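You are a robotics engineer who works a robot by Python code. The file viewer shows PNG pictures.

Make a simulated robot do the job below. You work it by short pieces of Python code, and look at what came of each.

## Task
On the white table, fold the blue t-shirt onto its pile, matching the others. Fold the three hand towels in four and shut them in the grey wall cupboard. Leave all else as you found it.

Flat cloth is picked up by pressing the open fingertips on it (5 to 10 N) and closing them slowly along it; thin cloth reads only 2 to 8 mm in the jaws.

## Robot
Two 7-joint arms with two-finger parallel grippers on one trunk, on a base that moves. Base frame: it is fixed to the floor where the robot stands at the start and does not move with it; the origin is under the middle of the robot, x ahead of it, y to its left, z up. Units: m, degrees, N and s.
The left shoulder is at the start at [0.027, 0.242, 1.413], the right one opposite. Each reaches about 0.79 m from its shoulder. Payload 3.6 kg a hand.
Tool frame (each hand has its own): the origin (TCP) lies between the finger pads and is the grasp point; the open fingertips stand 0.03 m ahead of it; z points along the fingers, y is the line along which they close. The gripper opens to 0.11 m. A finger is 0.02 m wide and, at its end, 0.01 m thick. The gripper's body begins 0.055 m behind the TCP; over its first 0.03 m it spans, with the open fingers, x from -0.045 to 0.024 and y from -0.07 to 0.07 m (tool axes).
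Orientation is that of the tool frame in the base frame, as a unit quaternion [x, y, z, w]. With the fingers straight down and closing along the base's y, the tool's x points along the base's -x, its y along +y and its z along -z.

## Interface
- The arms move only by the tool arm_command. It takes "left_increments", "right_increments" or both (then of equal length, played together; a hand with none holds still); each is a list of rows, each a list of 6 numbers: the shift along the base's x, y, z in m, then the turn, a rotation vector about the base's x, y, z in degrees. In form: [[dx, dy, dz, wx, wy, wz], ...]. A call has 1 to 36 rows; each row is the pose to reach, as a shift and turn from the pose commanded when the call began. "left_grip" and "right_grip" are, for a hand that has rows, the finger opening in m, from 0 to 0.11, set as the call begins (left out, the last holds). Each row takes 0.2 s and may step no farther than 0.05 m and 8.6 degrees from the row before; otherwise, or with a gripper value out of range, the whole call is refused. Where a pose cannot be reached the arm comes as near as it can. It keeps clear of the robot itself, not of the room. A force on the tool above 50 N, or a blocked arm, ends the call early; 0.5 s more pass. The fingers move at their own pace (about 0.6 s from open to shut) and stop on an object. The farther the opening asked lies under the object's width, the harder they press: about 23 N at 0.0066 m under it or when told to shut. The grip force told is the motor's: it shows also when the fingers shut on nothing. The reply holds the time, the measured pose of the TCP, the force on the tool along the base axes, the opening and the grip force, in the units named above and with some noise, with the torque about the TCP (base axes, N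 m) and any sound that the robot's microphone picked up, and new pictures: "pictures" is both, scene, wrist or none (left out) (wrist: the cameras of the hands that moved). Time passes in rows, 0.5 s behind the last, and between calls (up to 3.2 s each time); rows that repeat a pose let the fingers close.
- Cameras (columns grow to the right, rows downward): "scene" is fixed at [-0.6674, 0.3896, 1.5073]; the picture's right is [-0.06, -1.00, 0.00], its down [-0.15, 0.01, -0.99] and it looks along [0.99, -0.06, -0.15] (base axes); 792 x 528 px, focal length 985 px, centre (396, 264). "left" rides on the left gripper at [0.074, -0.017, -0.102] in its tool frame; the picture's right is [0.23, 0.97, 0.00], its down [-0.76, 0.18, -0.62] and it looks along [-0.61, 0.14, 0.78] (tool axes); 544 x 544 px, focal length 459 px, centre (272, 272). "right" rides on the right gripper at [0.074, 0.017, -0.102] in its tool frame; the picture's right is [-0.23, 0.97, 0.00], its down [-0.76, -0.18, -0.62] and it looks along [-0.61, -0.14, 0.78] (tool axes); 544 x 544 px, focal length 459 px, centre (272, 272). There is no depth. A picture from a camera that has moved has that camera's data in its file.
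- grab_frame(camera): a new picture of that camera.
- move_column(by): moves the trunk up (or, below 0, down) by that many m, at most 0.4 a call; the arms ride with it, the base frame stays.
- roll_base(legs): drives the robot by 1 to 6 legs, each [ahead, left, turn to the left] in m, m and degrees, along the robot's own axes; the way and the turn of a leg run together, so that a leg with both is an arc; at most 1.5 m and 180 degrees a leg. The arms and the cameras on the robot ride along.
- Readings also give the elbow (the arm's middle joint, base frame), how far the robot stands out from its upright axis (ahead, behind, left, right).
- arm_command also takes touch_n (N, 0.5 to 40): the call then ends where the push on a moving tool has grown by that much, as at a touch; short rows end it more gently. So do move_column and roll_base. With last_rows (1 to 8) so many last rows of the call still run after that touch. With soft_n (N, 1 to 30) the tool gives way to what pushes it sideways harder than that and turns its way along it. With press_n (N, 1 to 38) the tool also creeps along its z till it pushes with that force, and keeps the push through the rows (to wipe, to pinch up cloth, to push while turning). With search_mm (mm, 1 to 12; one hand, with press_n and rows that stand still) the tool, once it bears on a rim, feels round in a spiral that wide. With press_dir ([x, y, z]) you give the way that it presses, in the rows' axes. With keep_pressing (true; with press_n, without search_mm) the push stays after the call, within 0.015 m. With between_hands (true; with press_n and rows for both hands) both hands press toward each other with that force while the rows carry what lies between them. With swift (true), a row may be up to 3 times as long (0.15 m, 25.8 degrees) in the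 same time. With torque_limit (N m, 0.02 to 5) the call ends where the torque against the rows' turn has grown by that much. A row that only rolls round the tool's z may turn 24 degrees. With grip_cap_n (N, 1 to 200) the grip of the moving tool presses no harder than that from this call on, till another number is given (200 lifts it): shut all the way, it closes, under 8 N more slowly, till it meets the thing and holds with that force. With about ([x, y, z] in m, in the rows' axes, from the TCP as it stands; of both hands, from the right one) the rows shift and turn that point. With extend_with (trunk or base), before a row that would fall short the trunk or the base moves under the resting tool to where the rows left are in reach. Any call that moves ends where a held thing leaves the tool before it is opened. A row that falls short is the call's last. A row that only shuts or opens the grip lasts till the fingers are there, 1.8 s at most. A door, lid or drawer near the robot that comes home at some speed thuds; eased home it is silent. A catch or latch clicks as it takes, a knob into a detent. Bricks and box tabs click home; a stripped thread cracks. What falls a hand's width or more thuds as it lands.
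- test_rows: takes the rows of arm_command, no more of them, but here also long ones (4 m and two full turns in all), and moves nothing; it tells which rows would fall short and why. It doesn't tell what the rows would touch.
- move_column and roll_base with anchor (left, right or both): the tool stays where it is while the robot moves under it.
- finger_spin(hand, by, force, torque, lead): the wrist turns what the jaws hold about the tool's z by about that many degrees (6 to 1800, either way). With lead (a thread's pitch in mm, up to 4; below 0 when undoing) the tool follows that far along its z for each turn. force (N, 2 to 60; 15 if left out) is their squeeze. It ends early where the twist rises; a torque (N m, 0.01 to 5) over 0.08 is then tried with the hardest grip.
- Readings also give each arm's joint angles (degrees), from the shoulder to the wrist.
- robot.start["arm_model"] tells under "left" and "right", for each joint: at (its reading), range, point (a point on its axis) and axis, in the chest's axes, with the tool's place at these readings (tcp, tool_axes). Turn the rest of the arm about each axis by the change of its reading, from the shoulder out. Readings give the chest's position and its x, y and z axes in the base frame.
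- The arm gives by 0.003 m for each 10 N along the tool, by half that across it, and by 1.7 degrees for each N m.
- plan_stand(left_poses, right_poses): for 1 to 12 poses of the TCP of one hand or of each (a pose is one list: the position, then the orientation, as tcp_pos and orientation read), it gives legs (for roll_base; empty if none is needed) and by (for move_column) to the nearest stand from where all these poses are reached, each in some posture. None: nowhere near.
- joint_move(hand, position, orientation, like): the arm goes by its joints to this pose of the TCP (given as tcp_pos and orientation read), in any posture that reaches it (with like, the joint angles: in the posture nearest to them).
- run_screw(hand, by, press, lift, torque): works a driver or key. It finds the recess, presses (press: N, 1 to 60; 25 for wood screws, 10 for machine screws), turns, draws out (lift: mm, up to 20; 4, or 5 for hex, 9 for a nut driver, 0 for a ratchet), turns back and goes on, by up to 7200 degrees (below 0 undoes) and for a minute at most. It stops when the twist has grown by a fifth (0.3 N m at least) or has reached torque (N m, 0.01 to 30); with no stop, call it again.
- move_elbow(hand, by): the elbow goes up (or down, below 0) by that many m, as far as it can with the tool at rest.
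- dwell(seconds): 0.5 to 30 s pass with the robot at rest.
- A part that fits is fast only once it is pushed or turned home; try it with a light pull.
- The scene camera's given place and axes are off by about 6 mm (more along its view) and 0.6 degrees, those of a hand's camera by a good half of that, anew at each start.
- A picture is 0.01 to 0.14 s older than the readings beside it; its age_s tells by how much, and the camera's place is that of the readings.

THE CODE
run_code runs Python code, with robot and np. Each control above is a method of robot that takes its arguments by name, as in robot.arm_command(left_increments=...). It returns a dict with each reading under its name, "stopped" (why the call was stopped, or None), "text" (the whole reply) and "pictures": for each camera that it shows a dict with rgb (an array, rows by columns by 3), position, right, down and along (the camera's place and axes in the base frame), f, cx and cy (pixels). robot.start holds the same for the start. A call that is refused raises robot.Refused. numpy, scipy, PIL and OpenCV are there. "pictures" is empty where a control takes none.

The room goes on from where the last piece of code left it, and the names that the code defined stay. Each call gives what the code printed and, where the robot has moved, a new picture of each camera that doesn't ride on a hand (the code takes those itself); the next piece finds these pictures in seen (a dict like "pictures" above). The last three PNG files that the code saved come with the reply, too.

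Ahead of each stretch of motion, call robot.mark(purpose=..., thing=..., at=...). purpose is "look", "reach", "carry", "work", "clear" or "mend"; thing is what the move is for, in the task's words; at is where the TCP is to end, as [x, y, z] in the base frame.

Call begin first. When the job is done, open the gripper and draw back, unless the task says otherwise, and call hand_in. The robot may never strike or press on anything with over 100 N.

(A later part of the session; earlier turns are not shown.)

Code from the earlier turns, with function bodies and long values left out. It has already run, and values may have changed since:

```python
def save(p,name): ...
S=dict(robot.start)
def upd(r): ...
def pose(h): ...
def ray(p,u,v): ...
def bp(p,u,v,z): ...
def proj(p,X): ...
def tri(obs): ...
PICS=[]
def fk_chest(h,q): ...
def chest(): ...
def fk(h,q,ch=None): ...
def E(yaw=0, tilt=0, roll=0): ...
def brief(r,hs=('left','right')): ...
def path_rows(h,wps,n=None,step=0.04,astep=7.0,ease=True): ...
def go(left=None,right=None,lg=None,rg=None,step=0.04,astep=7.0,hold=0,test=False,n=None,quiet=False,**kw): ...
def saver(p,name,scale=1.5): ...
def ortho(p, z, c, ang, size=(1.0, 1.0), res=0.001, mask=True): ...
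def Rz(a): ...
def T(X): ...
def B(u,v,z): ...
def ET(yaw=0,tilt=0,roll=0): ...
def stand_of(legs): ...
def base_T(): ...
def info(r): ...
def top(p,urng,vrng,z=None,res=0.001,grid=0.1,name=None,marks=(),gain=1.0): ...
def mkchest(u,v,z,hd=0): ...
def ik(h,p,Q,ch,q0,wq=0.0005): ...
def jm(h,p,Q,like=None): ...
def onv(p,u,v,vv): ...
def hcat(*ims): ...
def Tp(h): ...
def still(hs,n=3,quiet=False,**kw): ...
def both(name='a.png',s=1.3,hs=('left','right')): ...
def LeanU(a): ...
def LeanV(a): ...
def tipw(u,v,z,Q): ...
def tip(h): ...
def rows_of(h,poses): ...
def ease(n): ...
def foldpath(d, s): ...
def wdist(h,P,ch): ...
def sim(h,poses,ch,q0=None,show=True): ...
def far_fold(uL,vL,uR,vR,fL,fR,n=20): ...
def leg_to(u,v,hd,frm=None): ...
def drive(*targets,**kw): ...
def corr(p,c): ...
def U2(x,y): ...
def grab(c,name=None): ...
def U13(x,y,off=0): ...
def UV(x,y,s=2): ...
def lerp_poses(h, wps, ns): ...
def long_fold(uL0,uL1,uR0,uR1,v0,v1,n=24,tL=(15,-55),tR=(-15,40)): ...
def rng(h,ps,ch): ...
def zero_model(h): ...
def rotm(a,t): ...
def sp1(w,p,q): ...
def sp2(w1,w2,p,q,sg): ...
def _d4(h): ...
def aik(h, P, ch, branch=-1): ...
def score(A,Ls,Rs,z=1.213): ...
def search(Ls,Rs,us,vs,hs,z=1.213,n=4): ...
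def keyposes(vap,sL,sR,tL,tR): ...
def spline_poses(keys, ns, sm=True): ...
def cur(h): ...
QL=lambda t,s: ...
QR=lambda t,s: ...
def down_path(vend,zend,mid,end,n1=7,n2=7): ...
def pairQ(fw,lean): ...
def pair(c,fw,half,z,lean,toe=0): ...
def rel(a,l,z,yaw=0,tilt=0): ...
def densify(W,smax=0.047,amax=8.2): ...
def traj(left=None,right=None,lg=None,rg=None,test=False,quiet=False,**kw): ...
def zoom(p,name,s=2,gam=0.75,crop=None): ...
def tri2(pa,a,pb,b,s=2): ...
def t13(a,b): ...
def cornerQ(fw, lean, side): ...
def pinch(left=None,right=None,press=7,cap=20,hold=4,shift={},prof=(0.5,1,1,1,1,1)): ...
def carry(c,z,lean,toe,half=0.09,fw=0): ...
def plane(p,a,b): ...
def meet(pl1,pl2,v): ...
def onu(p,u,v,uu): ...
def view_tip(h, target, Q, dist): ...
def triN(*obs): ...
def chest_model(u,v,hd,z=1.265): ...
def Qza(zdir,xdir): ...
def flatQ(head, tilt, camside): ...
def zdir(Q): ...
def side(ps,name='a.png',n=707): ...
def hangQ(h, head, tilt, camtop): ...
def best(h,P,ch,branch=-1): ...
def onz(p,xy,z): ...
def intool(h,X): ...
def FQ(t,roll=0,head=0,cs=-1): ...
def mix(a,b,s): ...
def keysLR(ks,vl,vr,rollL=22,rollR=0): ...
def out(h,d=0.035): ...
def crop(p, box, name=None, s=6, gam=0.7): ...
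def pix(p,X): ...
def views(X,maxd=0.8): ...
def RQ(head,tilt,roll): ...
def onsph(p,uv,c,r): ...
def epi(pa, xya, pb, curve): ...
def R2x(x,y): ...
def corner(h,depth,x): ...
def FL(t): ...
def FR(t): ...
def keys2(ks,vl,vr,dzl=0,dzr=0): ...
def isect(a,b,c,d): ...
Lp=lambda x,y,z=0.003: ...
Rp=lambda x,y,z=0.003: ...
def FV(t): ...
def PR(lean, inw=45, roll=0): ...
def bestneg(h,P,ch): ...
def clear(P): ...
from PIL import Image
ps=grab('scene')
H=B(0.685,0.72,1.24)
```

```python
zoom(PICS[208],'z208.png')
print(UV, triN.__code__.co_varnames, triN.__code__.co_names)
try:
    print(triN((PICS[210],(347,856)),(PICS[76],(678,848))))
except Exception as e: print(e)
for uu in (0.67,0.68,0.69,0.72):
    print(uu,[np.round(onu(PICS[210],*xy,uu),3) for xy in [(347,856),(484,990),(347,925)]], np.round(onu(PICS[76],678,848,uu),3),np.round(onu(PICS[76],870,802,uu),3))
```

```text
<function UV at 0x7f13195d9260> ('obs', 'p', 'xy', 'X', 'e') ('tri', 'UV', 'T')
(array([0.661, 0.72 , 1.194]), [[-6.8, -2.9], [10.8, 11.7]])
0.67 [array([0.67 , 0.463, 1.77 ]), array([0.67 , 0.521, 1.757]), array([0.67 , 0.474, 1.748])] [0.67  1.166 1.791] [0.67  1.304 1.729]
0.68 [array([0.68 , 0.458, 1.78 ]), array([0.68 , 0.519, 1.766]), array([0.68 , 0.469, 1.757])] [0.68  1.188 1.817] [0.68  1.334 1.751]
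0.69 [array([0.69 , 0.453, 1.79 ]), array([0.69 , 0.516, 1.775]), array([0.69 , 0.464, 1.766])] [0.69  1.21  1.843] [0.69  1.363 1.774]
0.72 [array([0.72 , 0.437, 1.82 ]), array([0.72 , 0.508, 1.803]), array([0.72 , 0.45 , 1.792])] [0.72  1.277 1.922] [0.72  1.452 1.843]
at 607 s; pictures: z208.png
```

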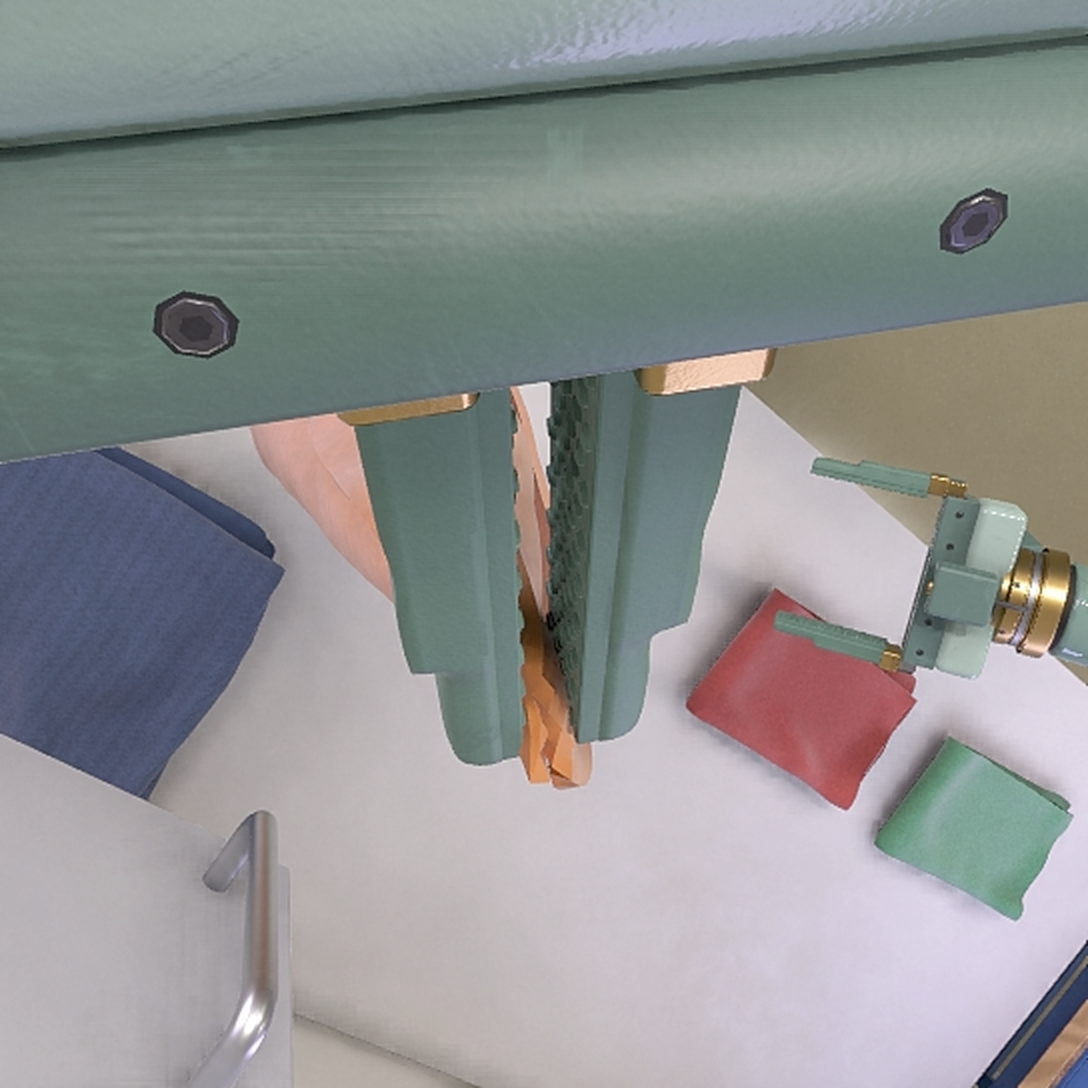

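```python
print('lower bend',triN((PICS[210],(346,856)),(PICS[76],(678,848)),(PICS[208],(260,824))))
print('upper bend',triN((PICS[210],(484,990)),(PICS[208],(258,1010))))
print('lower foot',triN((PICS[210],(347,924)),(PICS[76],(697,924)),(PICS[208],(216,880))))
print('door corner',triN((PICS[210],(391,866)),(PICS[76],(870,802)),(PICS[208],(288,868))))
for uu in (0.66,0.67,):
    print(uu,[np.round(onu(PICS[210],*UV(*xy),uu),3) for xy in [(346,856),(484,990)]],[np.round(onu(PICS[208],*UV(*xy),uu),3) for xy in [(260,824),(258,1010)]])
```

```text
lower bend (array([0.659, 0.718, 1.193]), [[-4.6, -1.0], [16.5, 16.1], [-2.0, -6.1]])
upper bend (array([0.631, 0.7  , 1.338]), [[-0.4, 0.9], [0.9, -0.5]])
lower foot (array([0.692, 0.718, 1.192]), [[-5.6, -0.4], [17.8, 16.8], [-2.2, -6.8]])
door corner (array([0.694, 0.757, 1.153]), [[-4.7, 0.2], [19.1, 14.3], [-2.7, -6.5]])
0.66 [array([0.66 , 0.716, 1.187]), array([0.66 , 0.719, 1.304])] [array([0.66 , 0.717, 1.183]), array([0.66 , 0.718, 1.298])]
0.67 [array([0.67 , 0.723, 1.169]), array([0.67 , 0.725, 1.292])] [array([0.67 , 0.723, 1.163]), array([0.67 , 0.725, 1.284])]
at 607 s; pictures: none, as the robot has not moved
```

```python
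from scipy.spatial.transform import Rotation as Rot
print(np.round(pairQ(0,90).as_matrix(),2)); print(np.round(pairQ(30,90).as_matrix(),2))
ch=chest_model(-0.05,0.80,0)
P=(np.array([0.675,0.72,1.245]),pairQ(0,90))
print(best('right',P,ch,branch=1)); print(best('right',P,ch,branch=-1))
print(aik('right',P,ch,branch=1) if True else None)
print(S['right_elbow'],T(np.array(S['right_elbow'])),T(np.array(S['left_elbow'])),S['trunk travel left (down, up)'],S['stands out'],S['left_joint angles'])
print(robot.start['arm_model']['right'])
```

```text
[ -86.738, -166.327,  -90.   ,   25.685, -175.315,   14.017, -101.556],
       [ -85.672, -166.373,  -85.   ,   25.685, -174.962,   14.208, -106.853],
       [ -84.614, -166.508,  -80.   ,   25.685, -174.687,   14.407, -112.081],
       [ -83.571, -166.734,  -75.   ,   25.685, -174.491,   14.613, -117.243],
       [ -82.551, -167.047,  -70.   ,   25.685, -174.372,   14.825, -122.343],
       [ -81.562, -167.447,  -65.   ,   25.685, -174.327,   15.039, -127.384],
       [ -80.611, -167.932,  -60.   ,   25.685, -174.356,   15.257, -132.372],
       [ -79.705, -168.497,  -55.   ,   25.685, -174.455,   15.474, -137.309],
       [ -78.852, -169.14 ,  -50.   ,   25.685, -174.622,   15.691, -142.2  ],
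       [ -78.057, -169.857,  -45.   ,   25.685, -174.853,   15.905, -147.049],
       [ -77.327, -170.643,  -40.   ,   25.685, -175.146,   16.116, -151.857],
       [ -76.668, -171.491,  -35.   ,   25.685, -175.497,   16.321, -156.629],
       [ -76.086, -172.398,  -30.   ,   25.685, -175.903,   16.52 , -161.366],
       [ -75.585, -173.355,  -25.   ,   25.685, -176.359,   16.71 , -166.07 ],
       [ -75.169, -174.355,  -20.   ,   25.685, -176.861,   16.891, -170.742],
       [ -74.841, -175.39 ,  -15.   ,   25.685, -177.406,   17.061, -175.385],
       [ -74.606, -176.453,  -10.   ,   25.685, -177.989,   17.22 , -179.997],
       [ -74.464, -177.534,   -5.   ,   25.685, -178.605,   17.365,  175.419],
       [ -74.416, -178.625,    0.   ,   25.685, -179.25 ,   17.496,  170.864],
       [ -74.465, -179.716,    5.   ,   25.685, -179.92 ,   17.613,  166.337],
       [ -74.608,  179.202,   10.   ,   25.685,  179.391,   17.713,  161.838],
       [ -74.844,  178.137,   15.   ,   25.685,  178.686,   17.798,  157.367]]), array([-118.991, -118.991, -118.991, -118.991, -118.991, -118.991, -118.991, -118.991, -118.991, -118.991, -118.991, -118.991, -118.991, -118.991, -118.991,
       -118.991, -118.991, -118.991, -118.991, -118.991, -118.991, -118.991, -118.991, -118.991, -118.991, -118.991, -118.991, -118.991, -118.991, -118.991,
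       -118.991, -118.991, -118.991,  -31.789,  -31.071,  -30.361,  -29.663,  -28.98 ,  -28.315,  -27.672,  -27.053,  -26.461,  -25.899,  -25.37 ,  -24.876,
        -24.421,  -24.008,  -23.641,  -23.322,  -23.055,  -22.845,  -22.695,  -22.61 ,  -22.592,  -22.647,  -22.778,  -22.987,  -23.277,  -23.65 ,  -24.106,
        -24.645,  -25.265,  -25.961,  -26.728,  -27.559,  -28.445, -118.991, -118.991, -118.991, -118.991, -118.991, -118.991, -118.991, -118.991, -118.991,
       -118.991, -118.991, -118.991, -118.991, -118.991, -118.991, -118.991, -118.991, -118.991, -118.991, -118.991, -118.991, -118.991, -118.991, -118.991,
       -118.991, -118.991, -118.991, -118.991, -118.991, -118.991, -118.991, -118.991, -118.991, -168.475, -167.626, -166.841, -166.125, -165.483, -164.918,
       -164.435, -164.035, -163.723, -163.498, -163.363, -163.318, -163.364, -163.5  , -163.725, -164.039, -164.439, -164.923, -165.489, -166.132, -166.848,
       -167.634, -168.483, -169.389, -170.346, -171.346, -172.382, -173.444, -174.525, -175.616, -176.707,  -52.193,  -51.128]), array([[0.2  , 0.594, 1.285],
       [0.201, 0.592, 1.283],
       [0.201, 0.589, 1.281],
       [0.202, 0.587, 1.278],
       [0.202, 0.585, 1.276],
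       [0.202, 0.584, 1.273],
       [0.203, 0.582, 1.27 ],
       [0.203, 0.581, 1.267],
       [0.203, 0.58 , 1.264],
       [0.203, 0.579, 1.261],
       [0.203, 0.579, 1.257],
       [0.203, 0.579, 1.254],
       [0.203, 0.579, 1.251],
       [0.203, 0.579, 1.248],
       [0.202, 0.58 , 1.244],
       [0.202, 0.581, 1.241],
       [0.202, 0.582, 1.238],
       [0.201, 0.583, 1.235],
       [0.201, 0.585, 1.232],
       [0.2  , 0.587, 1.23 ],
       [0.2  , 0.589, 1.227],
       [0.199, 0.592, 1.225],
       [0.198, 0.594, 1.223],
       [0.198, 0.597, 1.221],
       [0.197, 0.6  , 1.22 ],
       [0.196, 0.603, 1.218],
       [0.196, 0.606, 1.217],
       [0.195, 0.609, 1.217],
       [0.194, 0.613, 1.216],
       [0.193, 0.616, 1.216],
       [0.192, 0.619, 1.216],
       [0.192, 0.622, 1.217],
       [0.191, 0.626, 1.217],
       [0.2  , 0.594, 1.285],
       [0.201, 0.592, 1.283],
       [0.201, 0.589, 1.281],
       [0.202, 0.587, 1.278],
       [0.202, 0.585, 1.276],
       [0.202, 0.584, 1.273],
       [0.203, 0.582, 1.27 ],
       [0.203, 0.581, 1.267],
       [0.203, 0.58 , 1.264],
       [0.203, 0.579, 1.261],
       [0.203, 0.579, 1.257],
       [0.203, 0.579, 1.254],
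       [0.203, 0.579, 1.251],
       [0.203, 0.579, 1.248],
       [0.202, 0.58 , 1.244],
       [0.202, 0.581, 1.241],
       [0.202, 0.582, 1.238],
       [0.201, 0.583, 1.235],
       [0.201, 0.585, 1.232],
       [0.2  , 0.587, 1.23 ],
       [0.2  , 0.589, 1.227],
       [0.199, 0.592, 1.225],
       [0.198, 0.594, 1.223],
       [0.198, 0.597, 1.221],
       [0.197, 0.6  , 1.22 ],
       [0.196, 0.603, 1.218],
       [0.196, 0.606, 1.217],
       [0.195, 0.609, 1.217],
       [0.194, 0.613, 1.216],
       [0.193, 0.616, 1.216],
       [0.192, 0.619, 1.216],
       [0.192, 0.622, 1.217],
       [0.191, 0.626, 1.217],
       [0.189, 0.638, 1.223],
       [0.188, 0.64 , 1.225],
       [0.188, 0.642, 1.228],
       [0.187, 0.645, 1.23 ],
       [0.187, 0.647, 1.233],
       [0.187, 0.648, 1.235],
       [0.186, 0.65 , 1.238],
       [0.186, 0.651, 1.241],
       [0.186, 0.652, 1.245],
       [0.186, 0.653, 1.248],
       [0.186, 0.653, 1.251],
       [0.186, 0.653, 1.254],
       [0.186, 0.653, 1.257],
       [0.186, 0.653, 1.261],
       [0.187, 0.652, 1.264],
       [0.187, 0.651, 1.267],
       [0.187, 0.65 , 1.27 ],
       [0.188, 0.648, 1.273],
       [0.188, 0.647, 1.276],
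       [0.189, 0.645, 1.278],
       [0.189, 0.643, 1.281],
       [0.19 , 0.64 , 1.283],
       [0.19 , 0.638, 1.285],
       [0.191, 0.635, 1.287],
       [0.192, 0.632, 1.288],
       [0.192, 0.629, 1.29 ],
       [0.193, 0.626, 1.291],
       [0.194, 0.623, 1.292],
       [0.195, 0.62 , 1.292],
       [0.196, 0.616, 1.292],
       [0.196, 0.613, 1.292],
       [0.197, 0.61 , 1.292],
       [0.198, 0.606, 1.291],
       [0.189, 0.638, 1.223],
       [0.188, 0.64 , 1.225],
       [0.188, 0.642, 1.228],
       [0.187, 0.645, 1.23 ],
       [0.187, 0.647, 1.233],
       [0.187, 0.648, 1.235],
       [0.186, 0.65 , 1.238],
       [0.186, 0.651, 1.241],
       [0.186, 0.652, 1.245],
       [0.186, 0.653, 1.248],
       [0.186, 0.653, 1.251],
       [0.186, 0.653, 1.254],
       [0.186, 0.653, 1.257],
       [0.186, 0.653, 1.261],
       [0.187, 0.652, 1.264],
       [0.187, 0.651, 1.267],
       [0.187, 0.65 , 1.27 ],
       [0.188, 0.648, 1.273],
       [0.188, 0.647, 1.276],
       [0.189, 0.645, 1.278],
       [0.189, 0.643, 1.281],
       [0.19 , 0.64 , 1.283],
       [0.19 , 0.638, 1.285],
       [0.191, 0.635, 1.287],
       [0.192, 0.632, 1.288],
       [0.192, 0.629, 1.29 ],
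       [0.193, 0.626, 1.291],
       [0.194, 0.623, 1.292],
       [0.195, 0.62 , 1.292],
       [0.196, 0.616, 1.292],
       [0.196, 0.613, 1.292],
       [0.197, 0.61 , 1.292],
       [0.198, 0.606, 1.291]]))
[0.036, 0.1379, 1.2387] [0.063 0.128 1.239] [0.221 1.198 1.196] [-0.378, 0.385] [0.41, 0.3, 0.58, 0.62] [63.1, 66.3, -63.0, 130.7, 118.9, -118.2, 101.2]
{'at': [127.12, 4.96, -92.74, 86.48, -91.69, 113.48, -135.76], 'range': [[-66.0, 170.0], [-23.0, 147.0], [-147.0, 147.0], [2.0, 144.0], [-164.0, 164.0], [-164.0, 164.0], [-172.0, 172.0]], 'point': [[0.0195, -0.174, 0.0002], [0.0195, -0.242, 0.0002], [0.0939, -0.2501, 0.0565], [0.2702, -0.24, 0.1883], [0.3066, -0.1532, 0.2105], [0.3352, 0.0402, 0.2205], [0.3364, 0.0402, 0.1655]], 'axis': [[0.0, -1.0, -0.0002], [0.6037, 0.0002, -0.7972], [0.7942, -0.0865, 0.6014], [-0.5997, 0.0474, 0.7988], [0.1462, 0.9879, 0.0511], [-0.5926, 0.6205, -0.5136], [0.0218, -0.0007, -0.9998]], 'slides': [False, False, False, False, False, False, False], 'tcp': [0.3394, 0.0401, 0.0305], 'tool_axes': [[-0.9998, 0.0008, -0.0218], [0.0008, 1.0, -0.0007], [0.0218, -0.0007, -0.9998]]}
at 607 s; pictures: none, as the robot has not moved
```

```python
print(np.round(pairQ(0,90).as_matrix(),2)); print(np.round(pairQ(30,90).as_matrix(),2))
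b=best('right',P,ch,branch=1); print(b)
b=best('right',P,ch,branch=-1); print(b)
a=aik('right',P,ch,branch=1); print(len(a),[np.shape(x) for x in a])
```

```text
[[ 0.    0.2   0.98]
 [ 0.   -0.98  0.2 ]
 [ 1.    0.   -0.  ]]
[[ 0.    0.66  0.75]
 [ 0.   -0.75  0.66]
 [ 1.    0.   -0.  ]]
(np.float64(-22.592363844532887), array([ 84.569,   7.422, -45.   ,  25.685, 166.601,  15.345,  50.856]), array([0.312, 0.538, 1.227]))
(np.float64(-11.464152738510656), array([ 101.936,    7.431, -135.   ,   25.685,    3.401,  -17.944,  -39.909]), array([0.314, 0.538, 1.281]))
3 [(132, 7), (132,), (132, 3)]
at 607 s; pictures: none, as the robot has not moved
```

```python
print(pose('right')[0], cur('right')[0], tipw(*cur('right')[0],cur('right')[1])[0])
print(S['right_joint angles'])
print(best('right',tipw(*cur('right')[0],cur('right')[1]),chest(),branch=1))
print(chest_model(0.032,0.683,-0.3)[0],chest()[0])
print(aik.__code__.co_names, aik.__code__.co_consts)
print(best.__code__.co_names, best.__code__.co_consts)
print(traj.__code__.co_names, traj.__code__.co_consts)
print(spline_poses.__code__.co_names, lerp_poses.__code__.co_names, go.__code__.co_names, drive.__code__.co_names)
```

```text
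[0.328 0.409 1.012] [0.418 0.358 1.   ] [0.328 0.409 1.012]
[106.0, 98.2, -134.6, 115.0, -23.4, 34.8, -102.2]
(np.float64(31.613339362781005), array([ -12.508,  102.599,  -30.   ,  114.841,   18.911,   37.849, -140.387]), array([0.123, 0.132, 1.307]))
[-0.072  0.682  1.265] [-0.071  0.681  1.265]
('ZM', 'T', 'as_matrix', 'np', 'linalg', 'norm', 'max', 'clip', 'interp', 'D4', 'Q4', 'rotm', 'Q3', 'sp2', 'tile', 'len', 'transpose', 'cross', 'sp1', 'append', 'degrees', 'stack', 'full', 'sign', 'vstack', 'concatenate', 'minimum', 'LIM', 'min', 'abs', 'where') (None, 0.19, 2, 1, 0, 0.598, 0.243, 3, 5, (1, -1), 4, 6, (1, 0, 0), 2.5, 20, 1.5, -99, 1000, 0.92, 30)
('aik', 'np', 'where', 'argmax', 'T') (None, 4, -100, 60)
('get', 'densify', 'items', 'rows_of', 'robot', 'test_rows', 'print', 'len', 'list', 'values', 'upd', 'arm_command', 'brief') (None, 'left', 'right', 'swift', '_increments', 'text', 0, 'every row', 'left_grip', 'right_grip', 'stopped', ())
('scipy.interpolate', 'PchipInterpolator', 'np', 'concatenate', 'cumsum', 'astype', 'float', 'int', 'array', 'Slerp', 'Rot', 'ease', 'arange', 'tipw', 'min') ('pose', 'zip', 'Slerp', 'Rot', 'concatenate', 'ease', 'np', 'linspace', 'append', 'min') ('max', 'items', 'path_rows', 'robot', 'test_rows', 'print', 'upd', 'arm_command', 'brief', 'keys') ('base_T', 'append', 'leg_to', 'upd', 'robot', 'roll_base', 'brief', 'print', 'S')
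at 607 s; pictures: none, as the robot has not moved
```

```python
HING=np.array([0.705,0.295]); BAR=np.array([0.660,0.718])
def bar(th):
    c,s=np.cos(np.radians(th)),np.sin(np.radians(th)); d=BAR-HING
    return HING+np.array([c*d[0]-s*d[1],s*d[0]+c*d[1]])
def doorpose(th,psi,z=1.245,ahead=0.016,tilt=90):
    Q=pairQ(psi,tilt); b=bar(th)
    zT=np.array([np.cos(np.radians(psi))*np.sin(np.radians(tilt)),np.sin(np.radians(psi))*np.sin(np.radians(tilt)),-np.cos(np.radians(tilt))])
    return np.array([b[0],b[1],z])+ahead*zT,Q
print([np.round(bar(t),3) for t in (0,30,60,90,110)])
for bu,bv in [(-0.05,0.84),(-0.1,0.8),(-0.1,0.7),(-0.15,0.75)]:
  ch=chest_model(bu,bv,0)
  for f in (0.4,0.6):
    print('base',bu,bv,'f',f)
    for th in (0,20,40,60,80,100,110):
        p,Q=doorpose(th,f*th)
        o=[]
        for br in (1,-1):
            b=best('right',tipw(*p,Q),ch,branch=br)
            o.append('None' if b is None else f"{b[0]:.0f} {np.round(b[1]).astype(int)} el{np.round(b[2],2)}")
        print('  ',th,' | '.join(o))
```

```text
[array([0.66 , 0.718]), array([0.455, 0.639]), array([0.316, 0.468]), array([0.282, 0.25 ]), array([0.323, 0.108])]
base -0.05 0.84 f 0.4
   0 19 [ 52  -2 -20  89 145  58  11] el[0.25 0.62 1.07] | 50 [ 93  27 -90  89  17 -72 -69] el[0.29 0.48 1.25]
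   20 11 [ 96  51 -95 127 153  82  71] el[0.22 0.38 1.26] | 42 [ 105   50 -105  127   20  -82  -56] el[0.22 0.38 1.29]
   40 -36 [ 142   80 -145  144  152   53   91] el[0.07 0.29 1.3 ] | -36 [ 142   80 -145  144    0  -53  -61] el[0.07 0.29 1.3 ]
   60 4 [ 148  137 -120  142  -95   43  -29] el[-0.11  0.37  1.09] | 4 [ 135  132 -115  142  110  -30  166] el[-0.13  0.35  1.13]
   80 21 [  85  126  -90  109   -5   58 -118] el[-0.16  0.33  1.29] | 10 [   4  137  -70  109  -77 -107   66] el[0.01 0.37 1.47]
   100 44 [ 104  100 -100   50  -36  110 -127] el[-0.02  0.29  1.25] | 21 [ -22  115  -55   50  -50 -143  117] el[0.07 0.3  1.35]
   110 -54 [ 123   86 -135   26  -35  134 -145] el[0.05 0.29 1.27] | -54 [ -45  106  -25   26  -47 -152  138] el[0.08 0.29 1.29]
base -0.05 0.84 f 0.6
   0 19 [ 52  -2 -20  89 145  58  11] el[0.25 0.62 1.07] | 50 [ 93  27 -90  89  17 -72 -69] el[0.29 0.48 1.25]
   20 12 [ 130   42 -135  127  152   76  102] el[0.22 0.4  1.39] | 42 [ 105   52 -105  127   16  -74  -59] el[0.21 0.37 1.29]
   40 -17 [ 145   90 -145  144  161   35   88] el[0.03 0.29 1.26] | -17 [ 145   90 -145  144   -1  -35  -74] el[0.03 0.29 1.26]
   60 26 [  79  121  -85  133   17   31 -125] el[-0.13  0.32  1.3 ] | 20 [ 134  127 -115  133  143  -39  140] el[-0.12  0.33  1.15]
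   80 31 [  88  116  -90   95  -19   83 -121] el[-0.11  0.31  1.28] | 8 [ -23  139  -65   95  -43 -154   96] el[0.11 0.37 1.45]
   100 -38 [  83   84  -80   26  -77  167 -170] el[0.06 0.29 1.26] | -38 [  90   84  -90   26 -100 -167  164] el[0.06 0.29 1.26]
   110 -223 [ 122   80 -145   26  -68 -180  171] el[0.07 0.29 1.27] | -223 [ 122   80 -145   26  -68 -180  171] el[0.07 0.29 1.27]
base -0.1 0.8 f 0.4
   0 21 [ 65   0 -35  68 143  53  34] el[0.23 0.57 1.13] | 38 [ 93  15 -90  68  14 -62 -72] el[0.26 0.51 1.25]
   20 12 [ 52  24 -40 114 152  73  26] el[0.18 0.45 1.08] | 62 [ 84  39 -80 114  18 -77 -75] el[0.21 0.38 1.22]
   40 6 [ 135   63 -140  142  148   68   97] el[0.09 0.29 1.35] | 6 [ 135   63 -140  142    5  -68  -46] el[0.09 0.29 1.35]
   60 4 [ 95 110 -95 142 156  10 105] el[-0.13  0.25  1.26] | 4 [ 166  132 -140  142   84  -45 -167] el[-0.09  0.31  1.07]
   80 28 [  88  119  -90  114   -2   44 -112] el[-0.17  0.27  1.28] | 14 [ 13 133 -60 114 -89 -82  57] el[-0.06  0.31  1.46]
   100 48 [  89   99  -90   61  -23   93 -122] el[-0.07  0.25  1.27] | 25 [ -25  122  -50   61  -58 -131  102] el[0.04 0.28 1.38]
   110 -32 [ 115   80 -135   26  -22  126 -142] el[0.03 0.25 1.27] | -32 [ -57  113  -25   26  -39 -147  133] el[0.06 0.27 1.29]
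base -0.1 0.8 f 0.6
   0 21 [ 65   0 -35  68 143  53  34] el[0.23 0.57 1.13] | 38 [ 93  15 -90  68  14 -62 -72] el[0.26 0.51 1.25]
   20 7 [ 116   37 -120  114  157   72   95] el[0.2  0.39 1.35] | 65 [ 84  42 -80 114  16 -70 -77] el[0.2  0.37 1.22]
   40 13 [-26 128  15 139 133  60 126] el[0.08 0.32 1.42] | 13 [ 127   72 -130  139   -3  -48  -57] el[0.06 0.27 1.31]
   60 18 [  57  111  -65  134   52   23 -154] el[-0.11  0.26  1.33] | 26 [ 34 117 -50 134 -98 -36  30] el[-0.09  0.27  1.38]
   80 36 [  90  111  -90  100  -15   70 -115] el[-0.13  0.26  1.27] | 6 [ -20  141  -55  100  -60 -130   80] el[0.06 0.34 1.46]
   100 -7 [ 113   77 -135   26  -40  152 -162] el[0.04 0.26 1.27] | -7 [ 113   77 -135   26  -93 -152  145] el[0.04 0.26 1.27]
   110 -107 [  89   78  -85   26  -75  165 -167] el[0.05 0.26 1.26] | -107 [  96   78 -100   26  -99 -165  161] el[0.05 0.26 1.26]
base -0.1 0.7 f 0.4
   0 17 [ 82  -6 -65  50 145  60  60] el[0.25 0.51 1.2 ] | 20 [ 93  -3 -90  50  14 -63 -72] el[0.26 0.5  1.25]
   20 25 [ 51   2 -40 105 138  76  19] el[0.19 0.46 1.06] | 45 [ 92  22 -90 105  23 -89 -63] el[0.25 0.37 1.25]
   40 11 [ 133   34 -135  140  149   93   99] el[0.18 0.3  1.41] | 11 [ 133   34 -135  140   25  -93  -25] el[0.18 0.3  1.41]
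   60 -54 [ 143   88 -145  144  158   37   91] el[-0.01  0.15  1.27] | -54 [ 143   88 -145  144   -4  -37  -71] el[-0.01  0.15  1.27]
   80 24 [  63  121  -75  134   42   31 -148] el[-0.16  0.18  1.34] | 22 [ 132  125 -115  134  137  -31  142] el[-0.17  0.19  1.16]
   100 37 [  89  110  -90   94  -13   66 -115] el[-0.13  0.15  1.27] | 11 [ -16  136  -55   94  -65 -118   78] el[0.04 0.22 1.45]
   110 51 [  96   96  -95   64  -25   91 -120] el[-0.05  0.14  1.26] | 27 [ -21  120  -40   64  -76 -119   97] el[0.03 0.18 1.38]
base -0.1 0.7 f 0.6
   0 17 [ 82  -6 -65  50 145  60  60] el[0.25 0.51 1.2 ] | 20 [ 93  -3 -90  50  14 -63 -72] el[0.26 0.5  1.25]
   20 19 [ 48   1 -35 106 145  70  13] el[0.18 0.47 1.05] | 48 [ 92  25 -90 106  21 -82 -66] el[0.25 0.35 1.25]
   40 13 [ 127   45 -130  139  148   76   99] el[0.16 0.25 1.37] | 13 [ 127   45 -130  139   11  -76  -39] el[0.16 0.25 1.37]
   60 -19 [ 105   96 -105  144  163   15   95] el[-0.05  0.14  1.26] | -19 [ 149  100 -145  144   22  -15 -111] el[-0.05  0.15  1.22]
   80 34 [  90  113  -90  121   -6   46 -111] el[-0.14  0.16  1.27] | 8 [ 149  123 -125  121  156  -57  138] el[-0.12  0.18  1.13]
   100 47 [  97   97  -95   73  -30  101 -125] el[-0.06  0.14  1.26] | 32 [  -6  115  -35   73 -100 -117   98] el[-0.    0.17  1.37]
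   110 -8 [ 104   73 -120   26  -48  154 -162] el[0.07 0.17 1.27] | -8 [ 108   72 -130   26  -91 -155  148] el[0.07 0.17 1.27]
base -0.15 0.75 f 0.4
   0 15 [ 85  -8 -60  32 147  41  67] el[0.21 0.57 1.22] | 17 [ 93  -6 -90  32   8 -43 -76] el[0.21 0.57 1.25]
   20 15 [ 51   3 -30  98 149  63  14] el[0.14 0.5  1.06] | 51 [ 92  28 -90  98  17 -73 -69] el[0.19 0.39 1.25]
   40 13 [ 126   49 -130  131  151   72   98] el[0.1  0.29 1.36] | 33 [ 109   55 -110  131   13  -70  -57] el[0.1  0.27 1.3 ]
   60 10 [ 38  95 -40 140 153  28 102] el[-0.09  0.2   1.28] | 10 [ 137   95 -135  140    4  -26  -85] el[-0.09  0.2   1.24]
   80 31 [  53  114  -65  118   35   37 -141] el[-0.17  0.21  1.34] | 24 [  23  123  -50  118 -100  -54   47] el[-0.13  0.23  1.41]
   100 50 [  91   97  -90   72  -18   77 -116] el[-0.11  0.19  1.26] | 23 [ -19  124  -40   72  -78 -108   87] el[-0.01  0.24  1.4 ]
   110 -6 [ 111   73 -135   26  -11  117 -138] el[0.01 0.22 1.27] | -6 [  64   62   15   26  153 -131  149] el[0.03 0.23 1.22]
base -0.15 0.75 f 0.6
   0 15 [ 85  -8 -60  32 147  41  67] el[0.21 0.57 1.22] | 17 [ 93  -6 -90  32   8 -43 -76] el[0.21 0.57 1.25]
   20 7 [ 57  14 -40  98 157  62  26] el[0.16 0.45 1.09] | 53 [ 92  30 -90  98  15 -66 -71] el[0.19 0.38 1.25]
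   40 15 [ 126   54 -130  129  149   56  105] el[0.09 0.27 1.35] | 37 [ 105   60 -105  129    5  -53  -64] el[0.08 0.25 1.29]
   60 6 [ 37  97 -40 132  98  11 166] el[-0.09  0.2   1.29] | 20 [ 11 107 -20 132 -76 -25   2] el[-0.08  0.21  1.35]
   80 43 [  91  104  -90  104  -11   55 -111] el[-0.14  0.2   1.27] | 15 [ -6 132 -40 104 -88 -91  66] el[-0.04  0.26  1.45]
   100 27 [ 107   78 -115   38  -33  125 -140] el[-0.01  0.21  1.27] | 16 [ -50  114    0   38  -77 -138  123] el[0.02 0.22 1.31]
   110 -76 [ 109   70 -135   26  -37  152 -163] el[0.03 0.22 1.28] | -76 [ 109   70 -135   26  -90 -152  144] el[0.03 0.22 1.28]
at 607 s; pictures: none, as the robot has not moved
```

```python
robot.mark(purpose="reach",thing="grey wall cupboard door handle",at=[float(x) for x in B(0.648,0.718,1.245)])
drive((-0.125,0.765,0))
print(base_T(),cur('right')[0],cur('left')[0])
R=spline_poses([cur('right'),(np.array([0.42,0.62,1.17]),pairQ(25,85)),(np.array([0.585,0.718,1.245]),pairQ(0,90))],[8,9])
traj(right=R,test=True)
```

```text
t 608.8 stopped: None
  left [0.0151, 1.0688, 1.0298] [-0.104, 0.995, -0.001, -0.001] F [0.1, 0.0, -0.3] w 0.0331 0.2 q [63.1, 66.3, -62.9, 130.6, 118.9, -118.1, 101.1] el [-0.195, 1.2692, 1.196]
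  right [0.1581, 0.4609, 1.0117] [0.754, 0.366, 0.414, -0.355] F [-1.6, 0.8, -0.2] w 0.0278 0.1 q [106.0, 98.2, -134.6, 115.0, -23.4, 34.8, -102.2] el [-0.1331, 0.189, 1.239]
base (array([-0.126,  0.764]), 0.0) stands out [0.41, 0.32, 0.58, 0.62]
(array([-0.126,  0.764]), 0.0) [0.262 0.443 1.   ] [0.226 1.045 1.   ]
18 every row is in reach
at 609 s; pictures: scene
```

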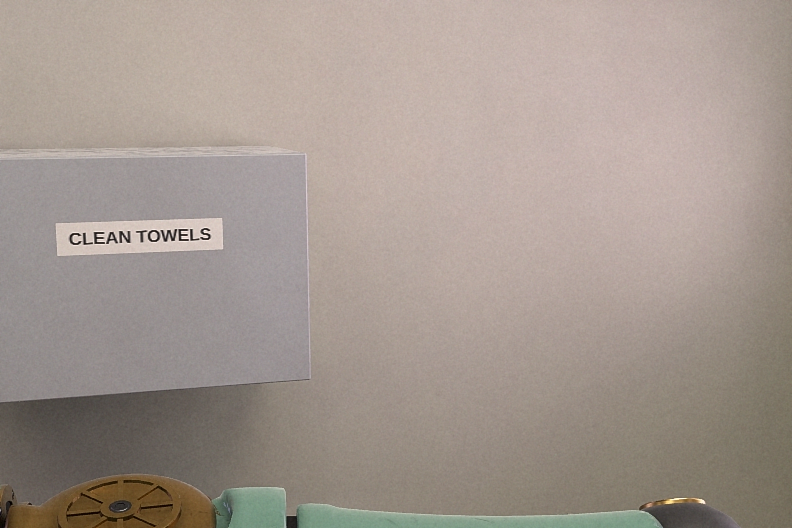

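```python
ps=seen['scene']
for uu in (0.695,0.72): print(uu,np.round(onu(ps,306,154,uu),3),np.round(onu(ps,311,379,uu),3),np.round(onu(ps,0,402,uu),3))
r=traj(right=R,rg=0.06)
pH=grab('right'); zoom(pH,'z.png')
print(pix(pH,(0.66,0.718,1.187)),pix(pH,(0.66,0.718,1.30)))
```

```text
0.695 [0.695 0.296 1.455] [0.695 0.293 1.154] [0.695 0.685 1.152]
0.72 [0.72  0.291 1.454] [0.72  0.289 1.147] [0.72  0.688 1.145]
t 615.8 stopped: None
  right [0.401, 0.8139, 1.2465] [0.704, 0.07, 0.704, -0.07] F [-0.9, 1.2, -1.7] w 0.0597 0.0 q [55.8, -3.8, -32.9, 86.0, -9.6, -66.0, -121.2] el [0.0677, 0.585, 1.0858]
  ! right joints allow a turn about the tool's z of: [60.0, -150.0]
(480, 644) (592, 1145)
at 616 s; pictures: scene, z.png
```

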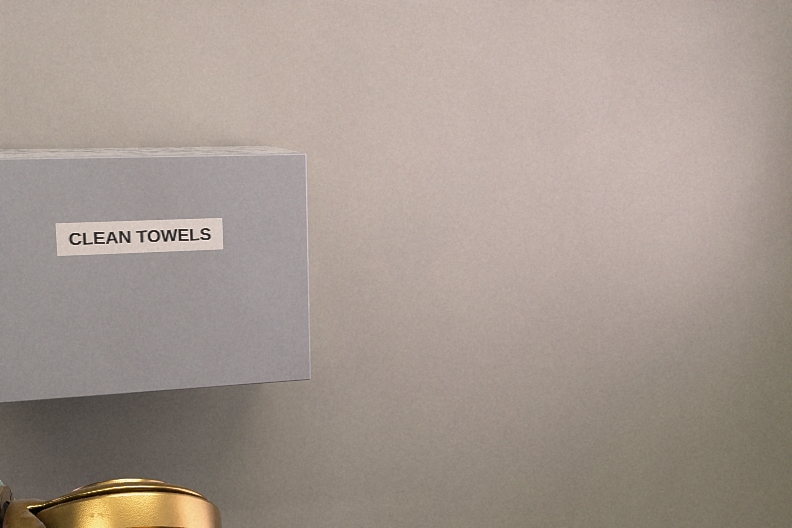

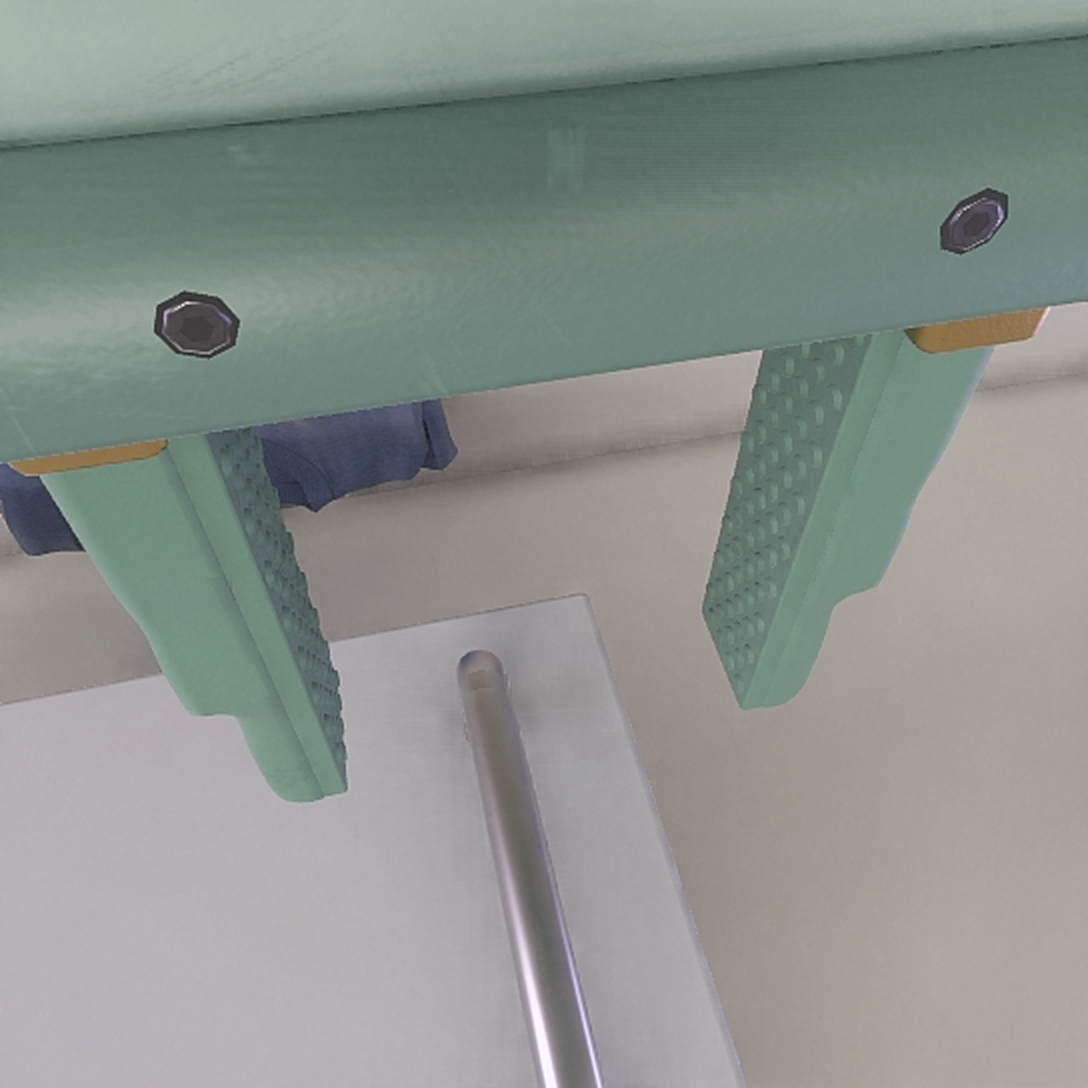

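```python
print('corner',triN((pH,(586,594)),(PICS[210],(391,866)),(PICS[208],(288,868))))
print('bend',triN((pH,(480,672)),(PICS[210],(346,858)),(PICS[208],(260,824))))
print([np.round(onu(pH,*UV(*xy),0.66),3) for xy in [(480,672),(567,1085)]])
print([np.round(onu(pH,*UV(*xy),0.695),3) for xy in [(586,594),(0,703),(746,1085)]])
print('dia',np.round(onu(pH,*UV(533,1085),0.66)-onu(pH,*UV(603,1085),0.66),4))
```

```text
corner (array([0.69 , 0.752, 1.156]), [[5.9, 1.0], [-1.3, 1.5], [-1.0, -2.7]])
bend (array([0.654, 0.714, 1.198]), [[5.3, 1.3], [-1.3, 1.3], [-0.4, -2.3]])
[array([0.66 , 0.716, 1.195]), array([0.66 , 0.716, 1.29 ])]
[array([0.695, 0.757, 1.154]), array([0.695, 0.58 , 1.153]), array([0.695, 0.757, 1.294])]
dia [ 0.    -0.013 -0.003]
at 616 s; pictures: none, as the robot has not moved
```

```python
BAR=np.array([0.657,0.716]); HING=np.array([0.705,0.300])
p,Q=doorpose(0,0,ahead=0.019)
R=spline_poses([cur('right'),(p,Q)],[5])
r=traj(right=R,rg=0.04)
r=still(['right'],n=2,right_grip=0.0)
pH2=grab('right'); zoom(pH2,'z.png')
print(cur('right')[0])
```

```text
t 617.5 stopped: None
  right [0.4921, 0.8293, 1.2438] [0.704, 0.071, 0.703, -0.07] F [-1.2, 1.3, -1.5] w 0.0397 0.0 q [71.0, -6.1, -34.8, 52.9, -17.1, -46.2, -114.1] el [0.1, 0.605, 1.1599]
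  ! right joints allow a turn about the tool's z of: [320.0, -130.0]
t 618.2 stopped: None
  right [0.4925, 0.8283, 1.244] [0.704, 0.073, 0.703, -0.068] F [-0.2, -0.7, -1.1] w 0.0119 23.5 q [71.1, -6.1, -34.9, 52.8, -17.0, -46.2, -114.3] el [0.101, 0.6051, 1.1601]
  ! right joints allow a turn about the tool's z of: [320.0, -130.0]
[0.677 0.715 1.244]
at 618 s; pictures: scene, z.png
```

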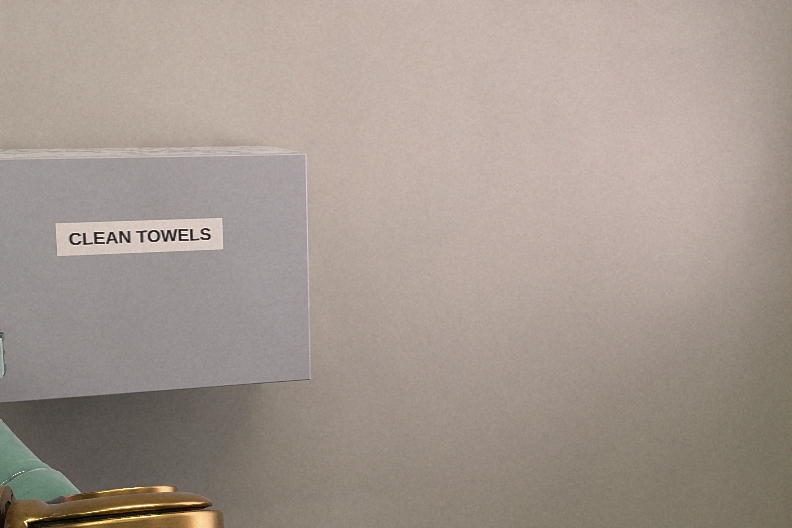

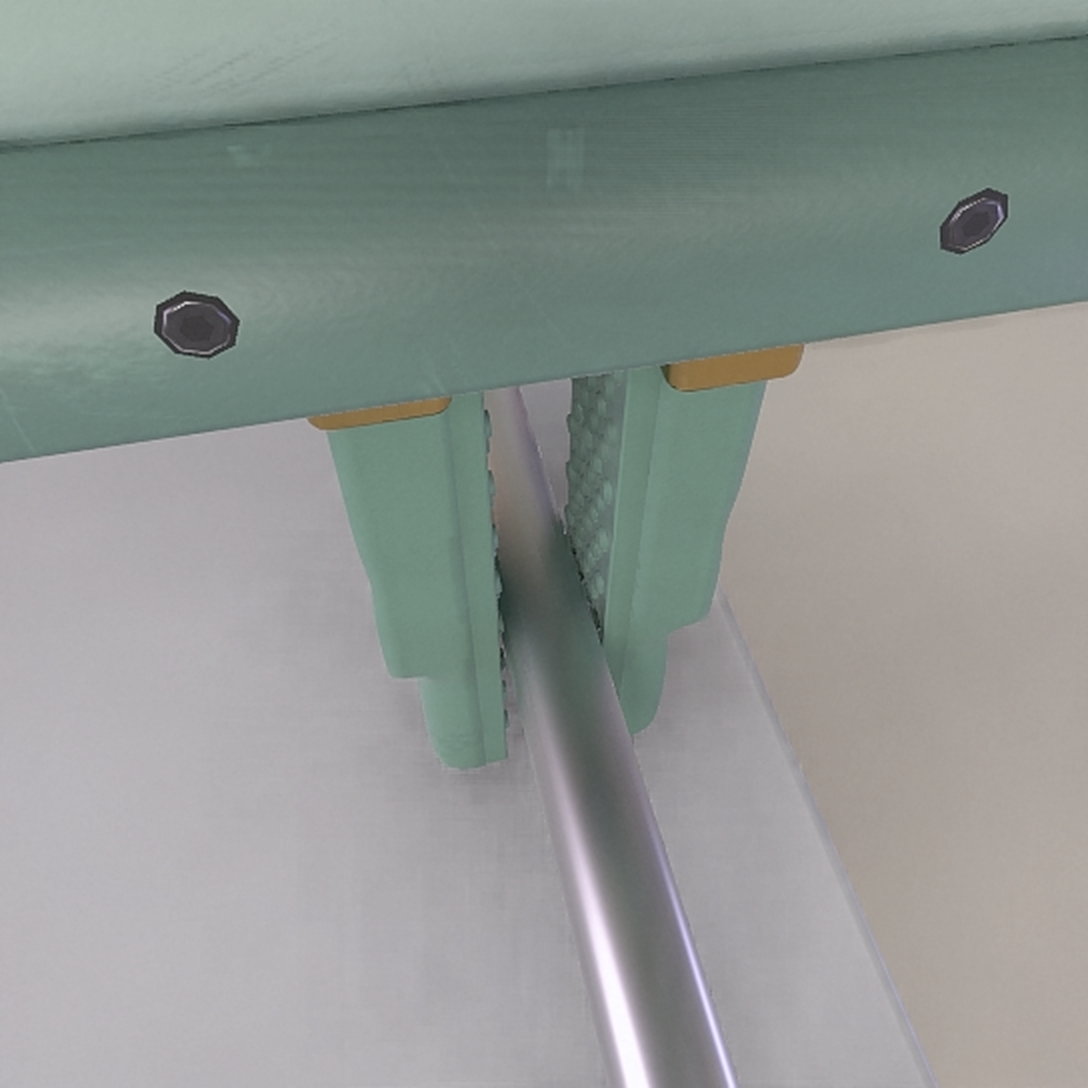

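```python
print([np.round(onv(pH2,*UV(*xy),0.715),3) for xy in [(673,1085),(622,880),(552,600)]])
w=np.array(onu(pH2,*UV(612,1085),0.657))-np.array(onu(pH2,*UV(736,1085),0.657)); print(w)
BAR=np.array([0.657,0.715]); 
def psi_of(th): return np.interp(th,[0,20,40,60,75,90,110],[0,10,24,36,40,42,42])
def arc(th0,th1,n,ahead=0.020,z=1.244):
    s=np.linspace(0,1,n+1)[1:]; s=0.5*(s*s*(3-2*s))+0.5*s
    return [tipw(*doorpose(t,psi_of(t),z=z,ahead=ahead)[0],doorpose(t,psi_of(t))[1]) for t in th0+(th1-th0)*s]
traj(right=arc(0,100,34),test=True)
```

```text
[array([0.647, 0.715, 1.304]), array([0.643, 0.715, 1.286]), array([0.637, 0.715, 1.255])]
[ 0.    -0.012 -0.003]
34 every row is in reach
at 618 s; pictures: scene
```

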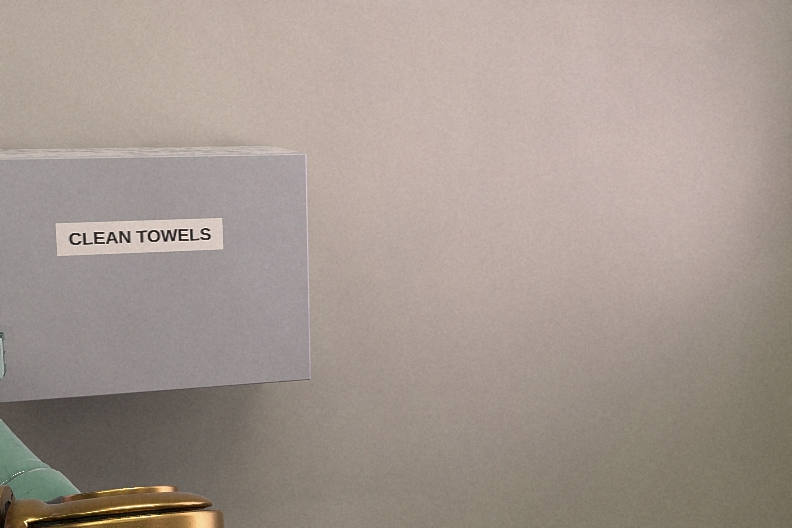

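```python
robot.mark(purpose="work",thing="grey wall cupboard door",at=[float(x) for x in doorpose and tipw(*doorpose(100,42)[0],doorpose(100,42)[1])[0]])
r=traj(right=arc(0,40,14),soft_n=8)
print(r['text'][:900])
print(cur('right')[0], doorpose(40,24,ahead=0.02)[0], np.round(cur('right')[1].as_matrix()[:,2],3))
pH3=grab('right'); zoom(pH3,'z.png')
```

```text
t 621.5 stopped: None
  right [0.2607, 0.6559, 1.243] [0.675, 0.203, 0.68, -0.202] F [-7.8, 5.9, -1.3] w 0.0119 22.9 q [35.5, 39.0, -23.1, 135.2, 32.9, -63.0, -126.9] el [0.0089, 0.3441, 1.0621]
  ! right joints allow a turn about the tool's z of: [140.0, -140.0]
time_s: 621.5
left_tcp_pos: [0.0134, 1.07, 1.0298]
left_orientation: [-0.104, 0.995, -0.001, 0.0]
left_contact_force: [-0.1, 0.1, -0.2]
left_wrist_torque: [0.0, -0.03, -0.02]
left_width: 0.0331
left_finger_force: 0.0
left_joint angles: [62.6, 66.2, -62.3, 130.6, 119.0, -118.5, 101.2]
left_elbow: [-0.195, 1.268, 1.194]
right_tcp_pos: [0.2607, 0.6559, 1.243]
right_orientation: [0.675, 0.203, 0.68, -0.202]
right_contact_force: [-7.8, 5.9, -1.3]
right_wrist_torque: [-0.12, -0.49, -0.06]
right_width: 0.0119
right_finger_force: 22.9
right_joint angles: [35.5, 39.0, -23.1, 135.2, 32.9, -63.0, -126.9]
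right_elbow: [0.0089, 0.3441, 1.0621]
right joints allow a turn about the tool's z of: [140.0, -140.0]
trunk travel left (down, up): [-0.378, 0.385]
robot x, y, heading: [-0.2744, 0.724, 11.4]
stands out: [0.54, 0.32, 0.59, 0.5]
chest position: [-0.2434, 0.7324, 1.2648]
chest axes: [[0.9765, 0.1974
[0.413 0.603 1.243] [0.42  0.595 1.245] [0.836 0.549 0.006]
at 622 s; pictures: scene, z.png
```

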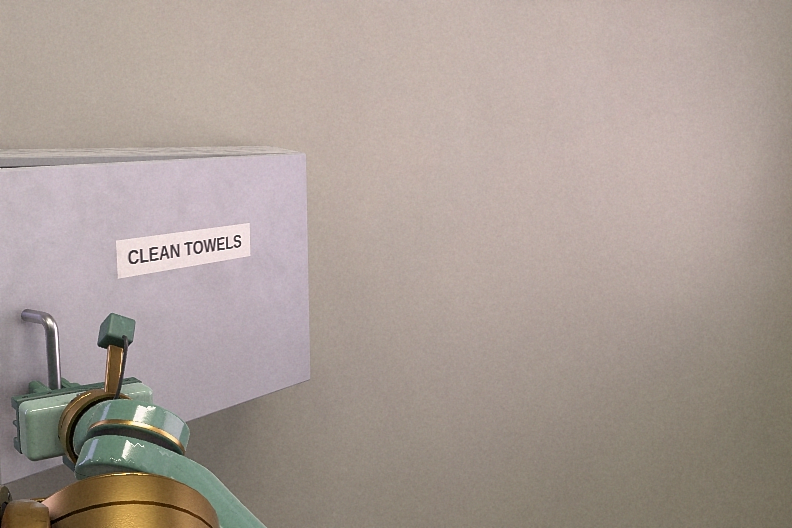

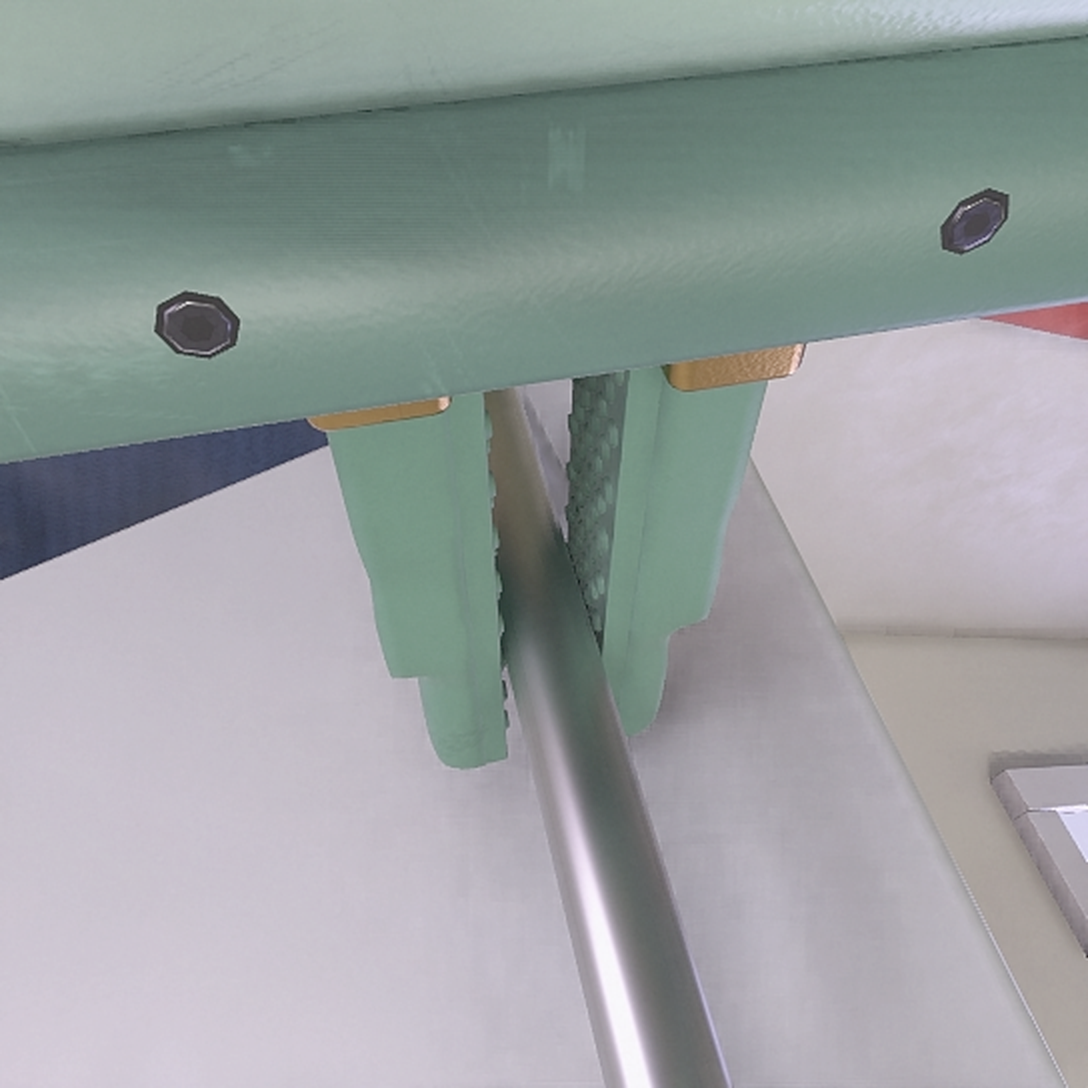

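```python
HING=np.array([0.688,0.294])
print(doorpose(40,22,ahead=0.02)[0])
def psi_of(th): return np.interp(th,[0,20,40,60,75,90,110],[0,10,22,35,40,42,42])
r=traj(right=arc(40,88,16),test=True)
r=traj(right=arc(40,88,16),soft_n=8)
print(cur('right')[0], doorpose(88,psi_of(88),ahead=0.02)[0], np.round(cur('right')[1].as_matrix()[:,2],3))
pH3=grab('right'); zoom(pH3,'z.png')
```

```text
[0.412 0.604 1.245]
16 every row is in reach
t 623.6 stopped: None
  right [0.2001, 0.507, 1.2522] [0.644, 0.269, 0.663, -0.272] F [2.4, 0.9, 22.7] w 0.0119 23.1 q [-61.4, 75.4, 66.0, 137.5, 76.0, -2.4, -169.8] el [-0.157, 0.1871, 1.232]
  ! right hand out of reach, approached as far as the arm can: row 8 (row 8: joint 7 at its end (1 is at the shoulder); short by 0.021 m and 1.0 degrees)
  ! right joints allow a turn about the tool's z of: [360.0, -50.0]
[0.321 0.474 1.253] [0.281 0.291 1.245] [0.707 0.707 0.026]
at 624 s; pictures: scene, z.png
```

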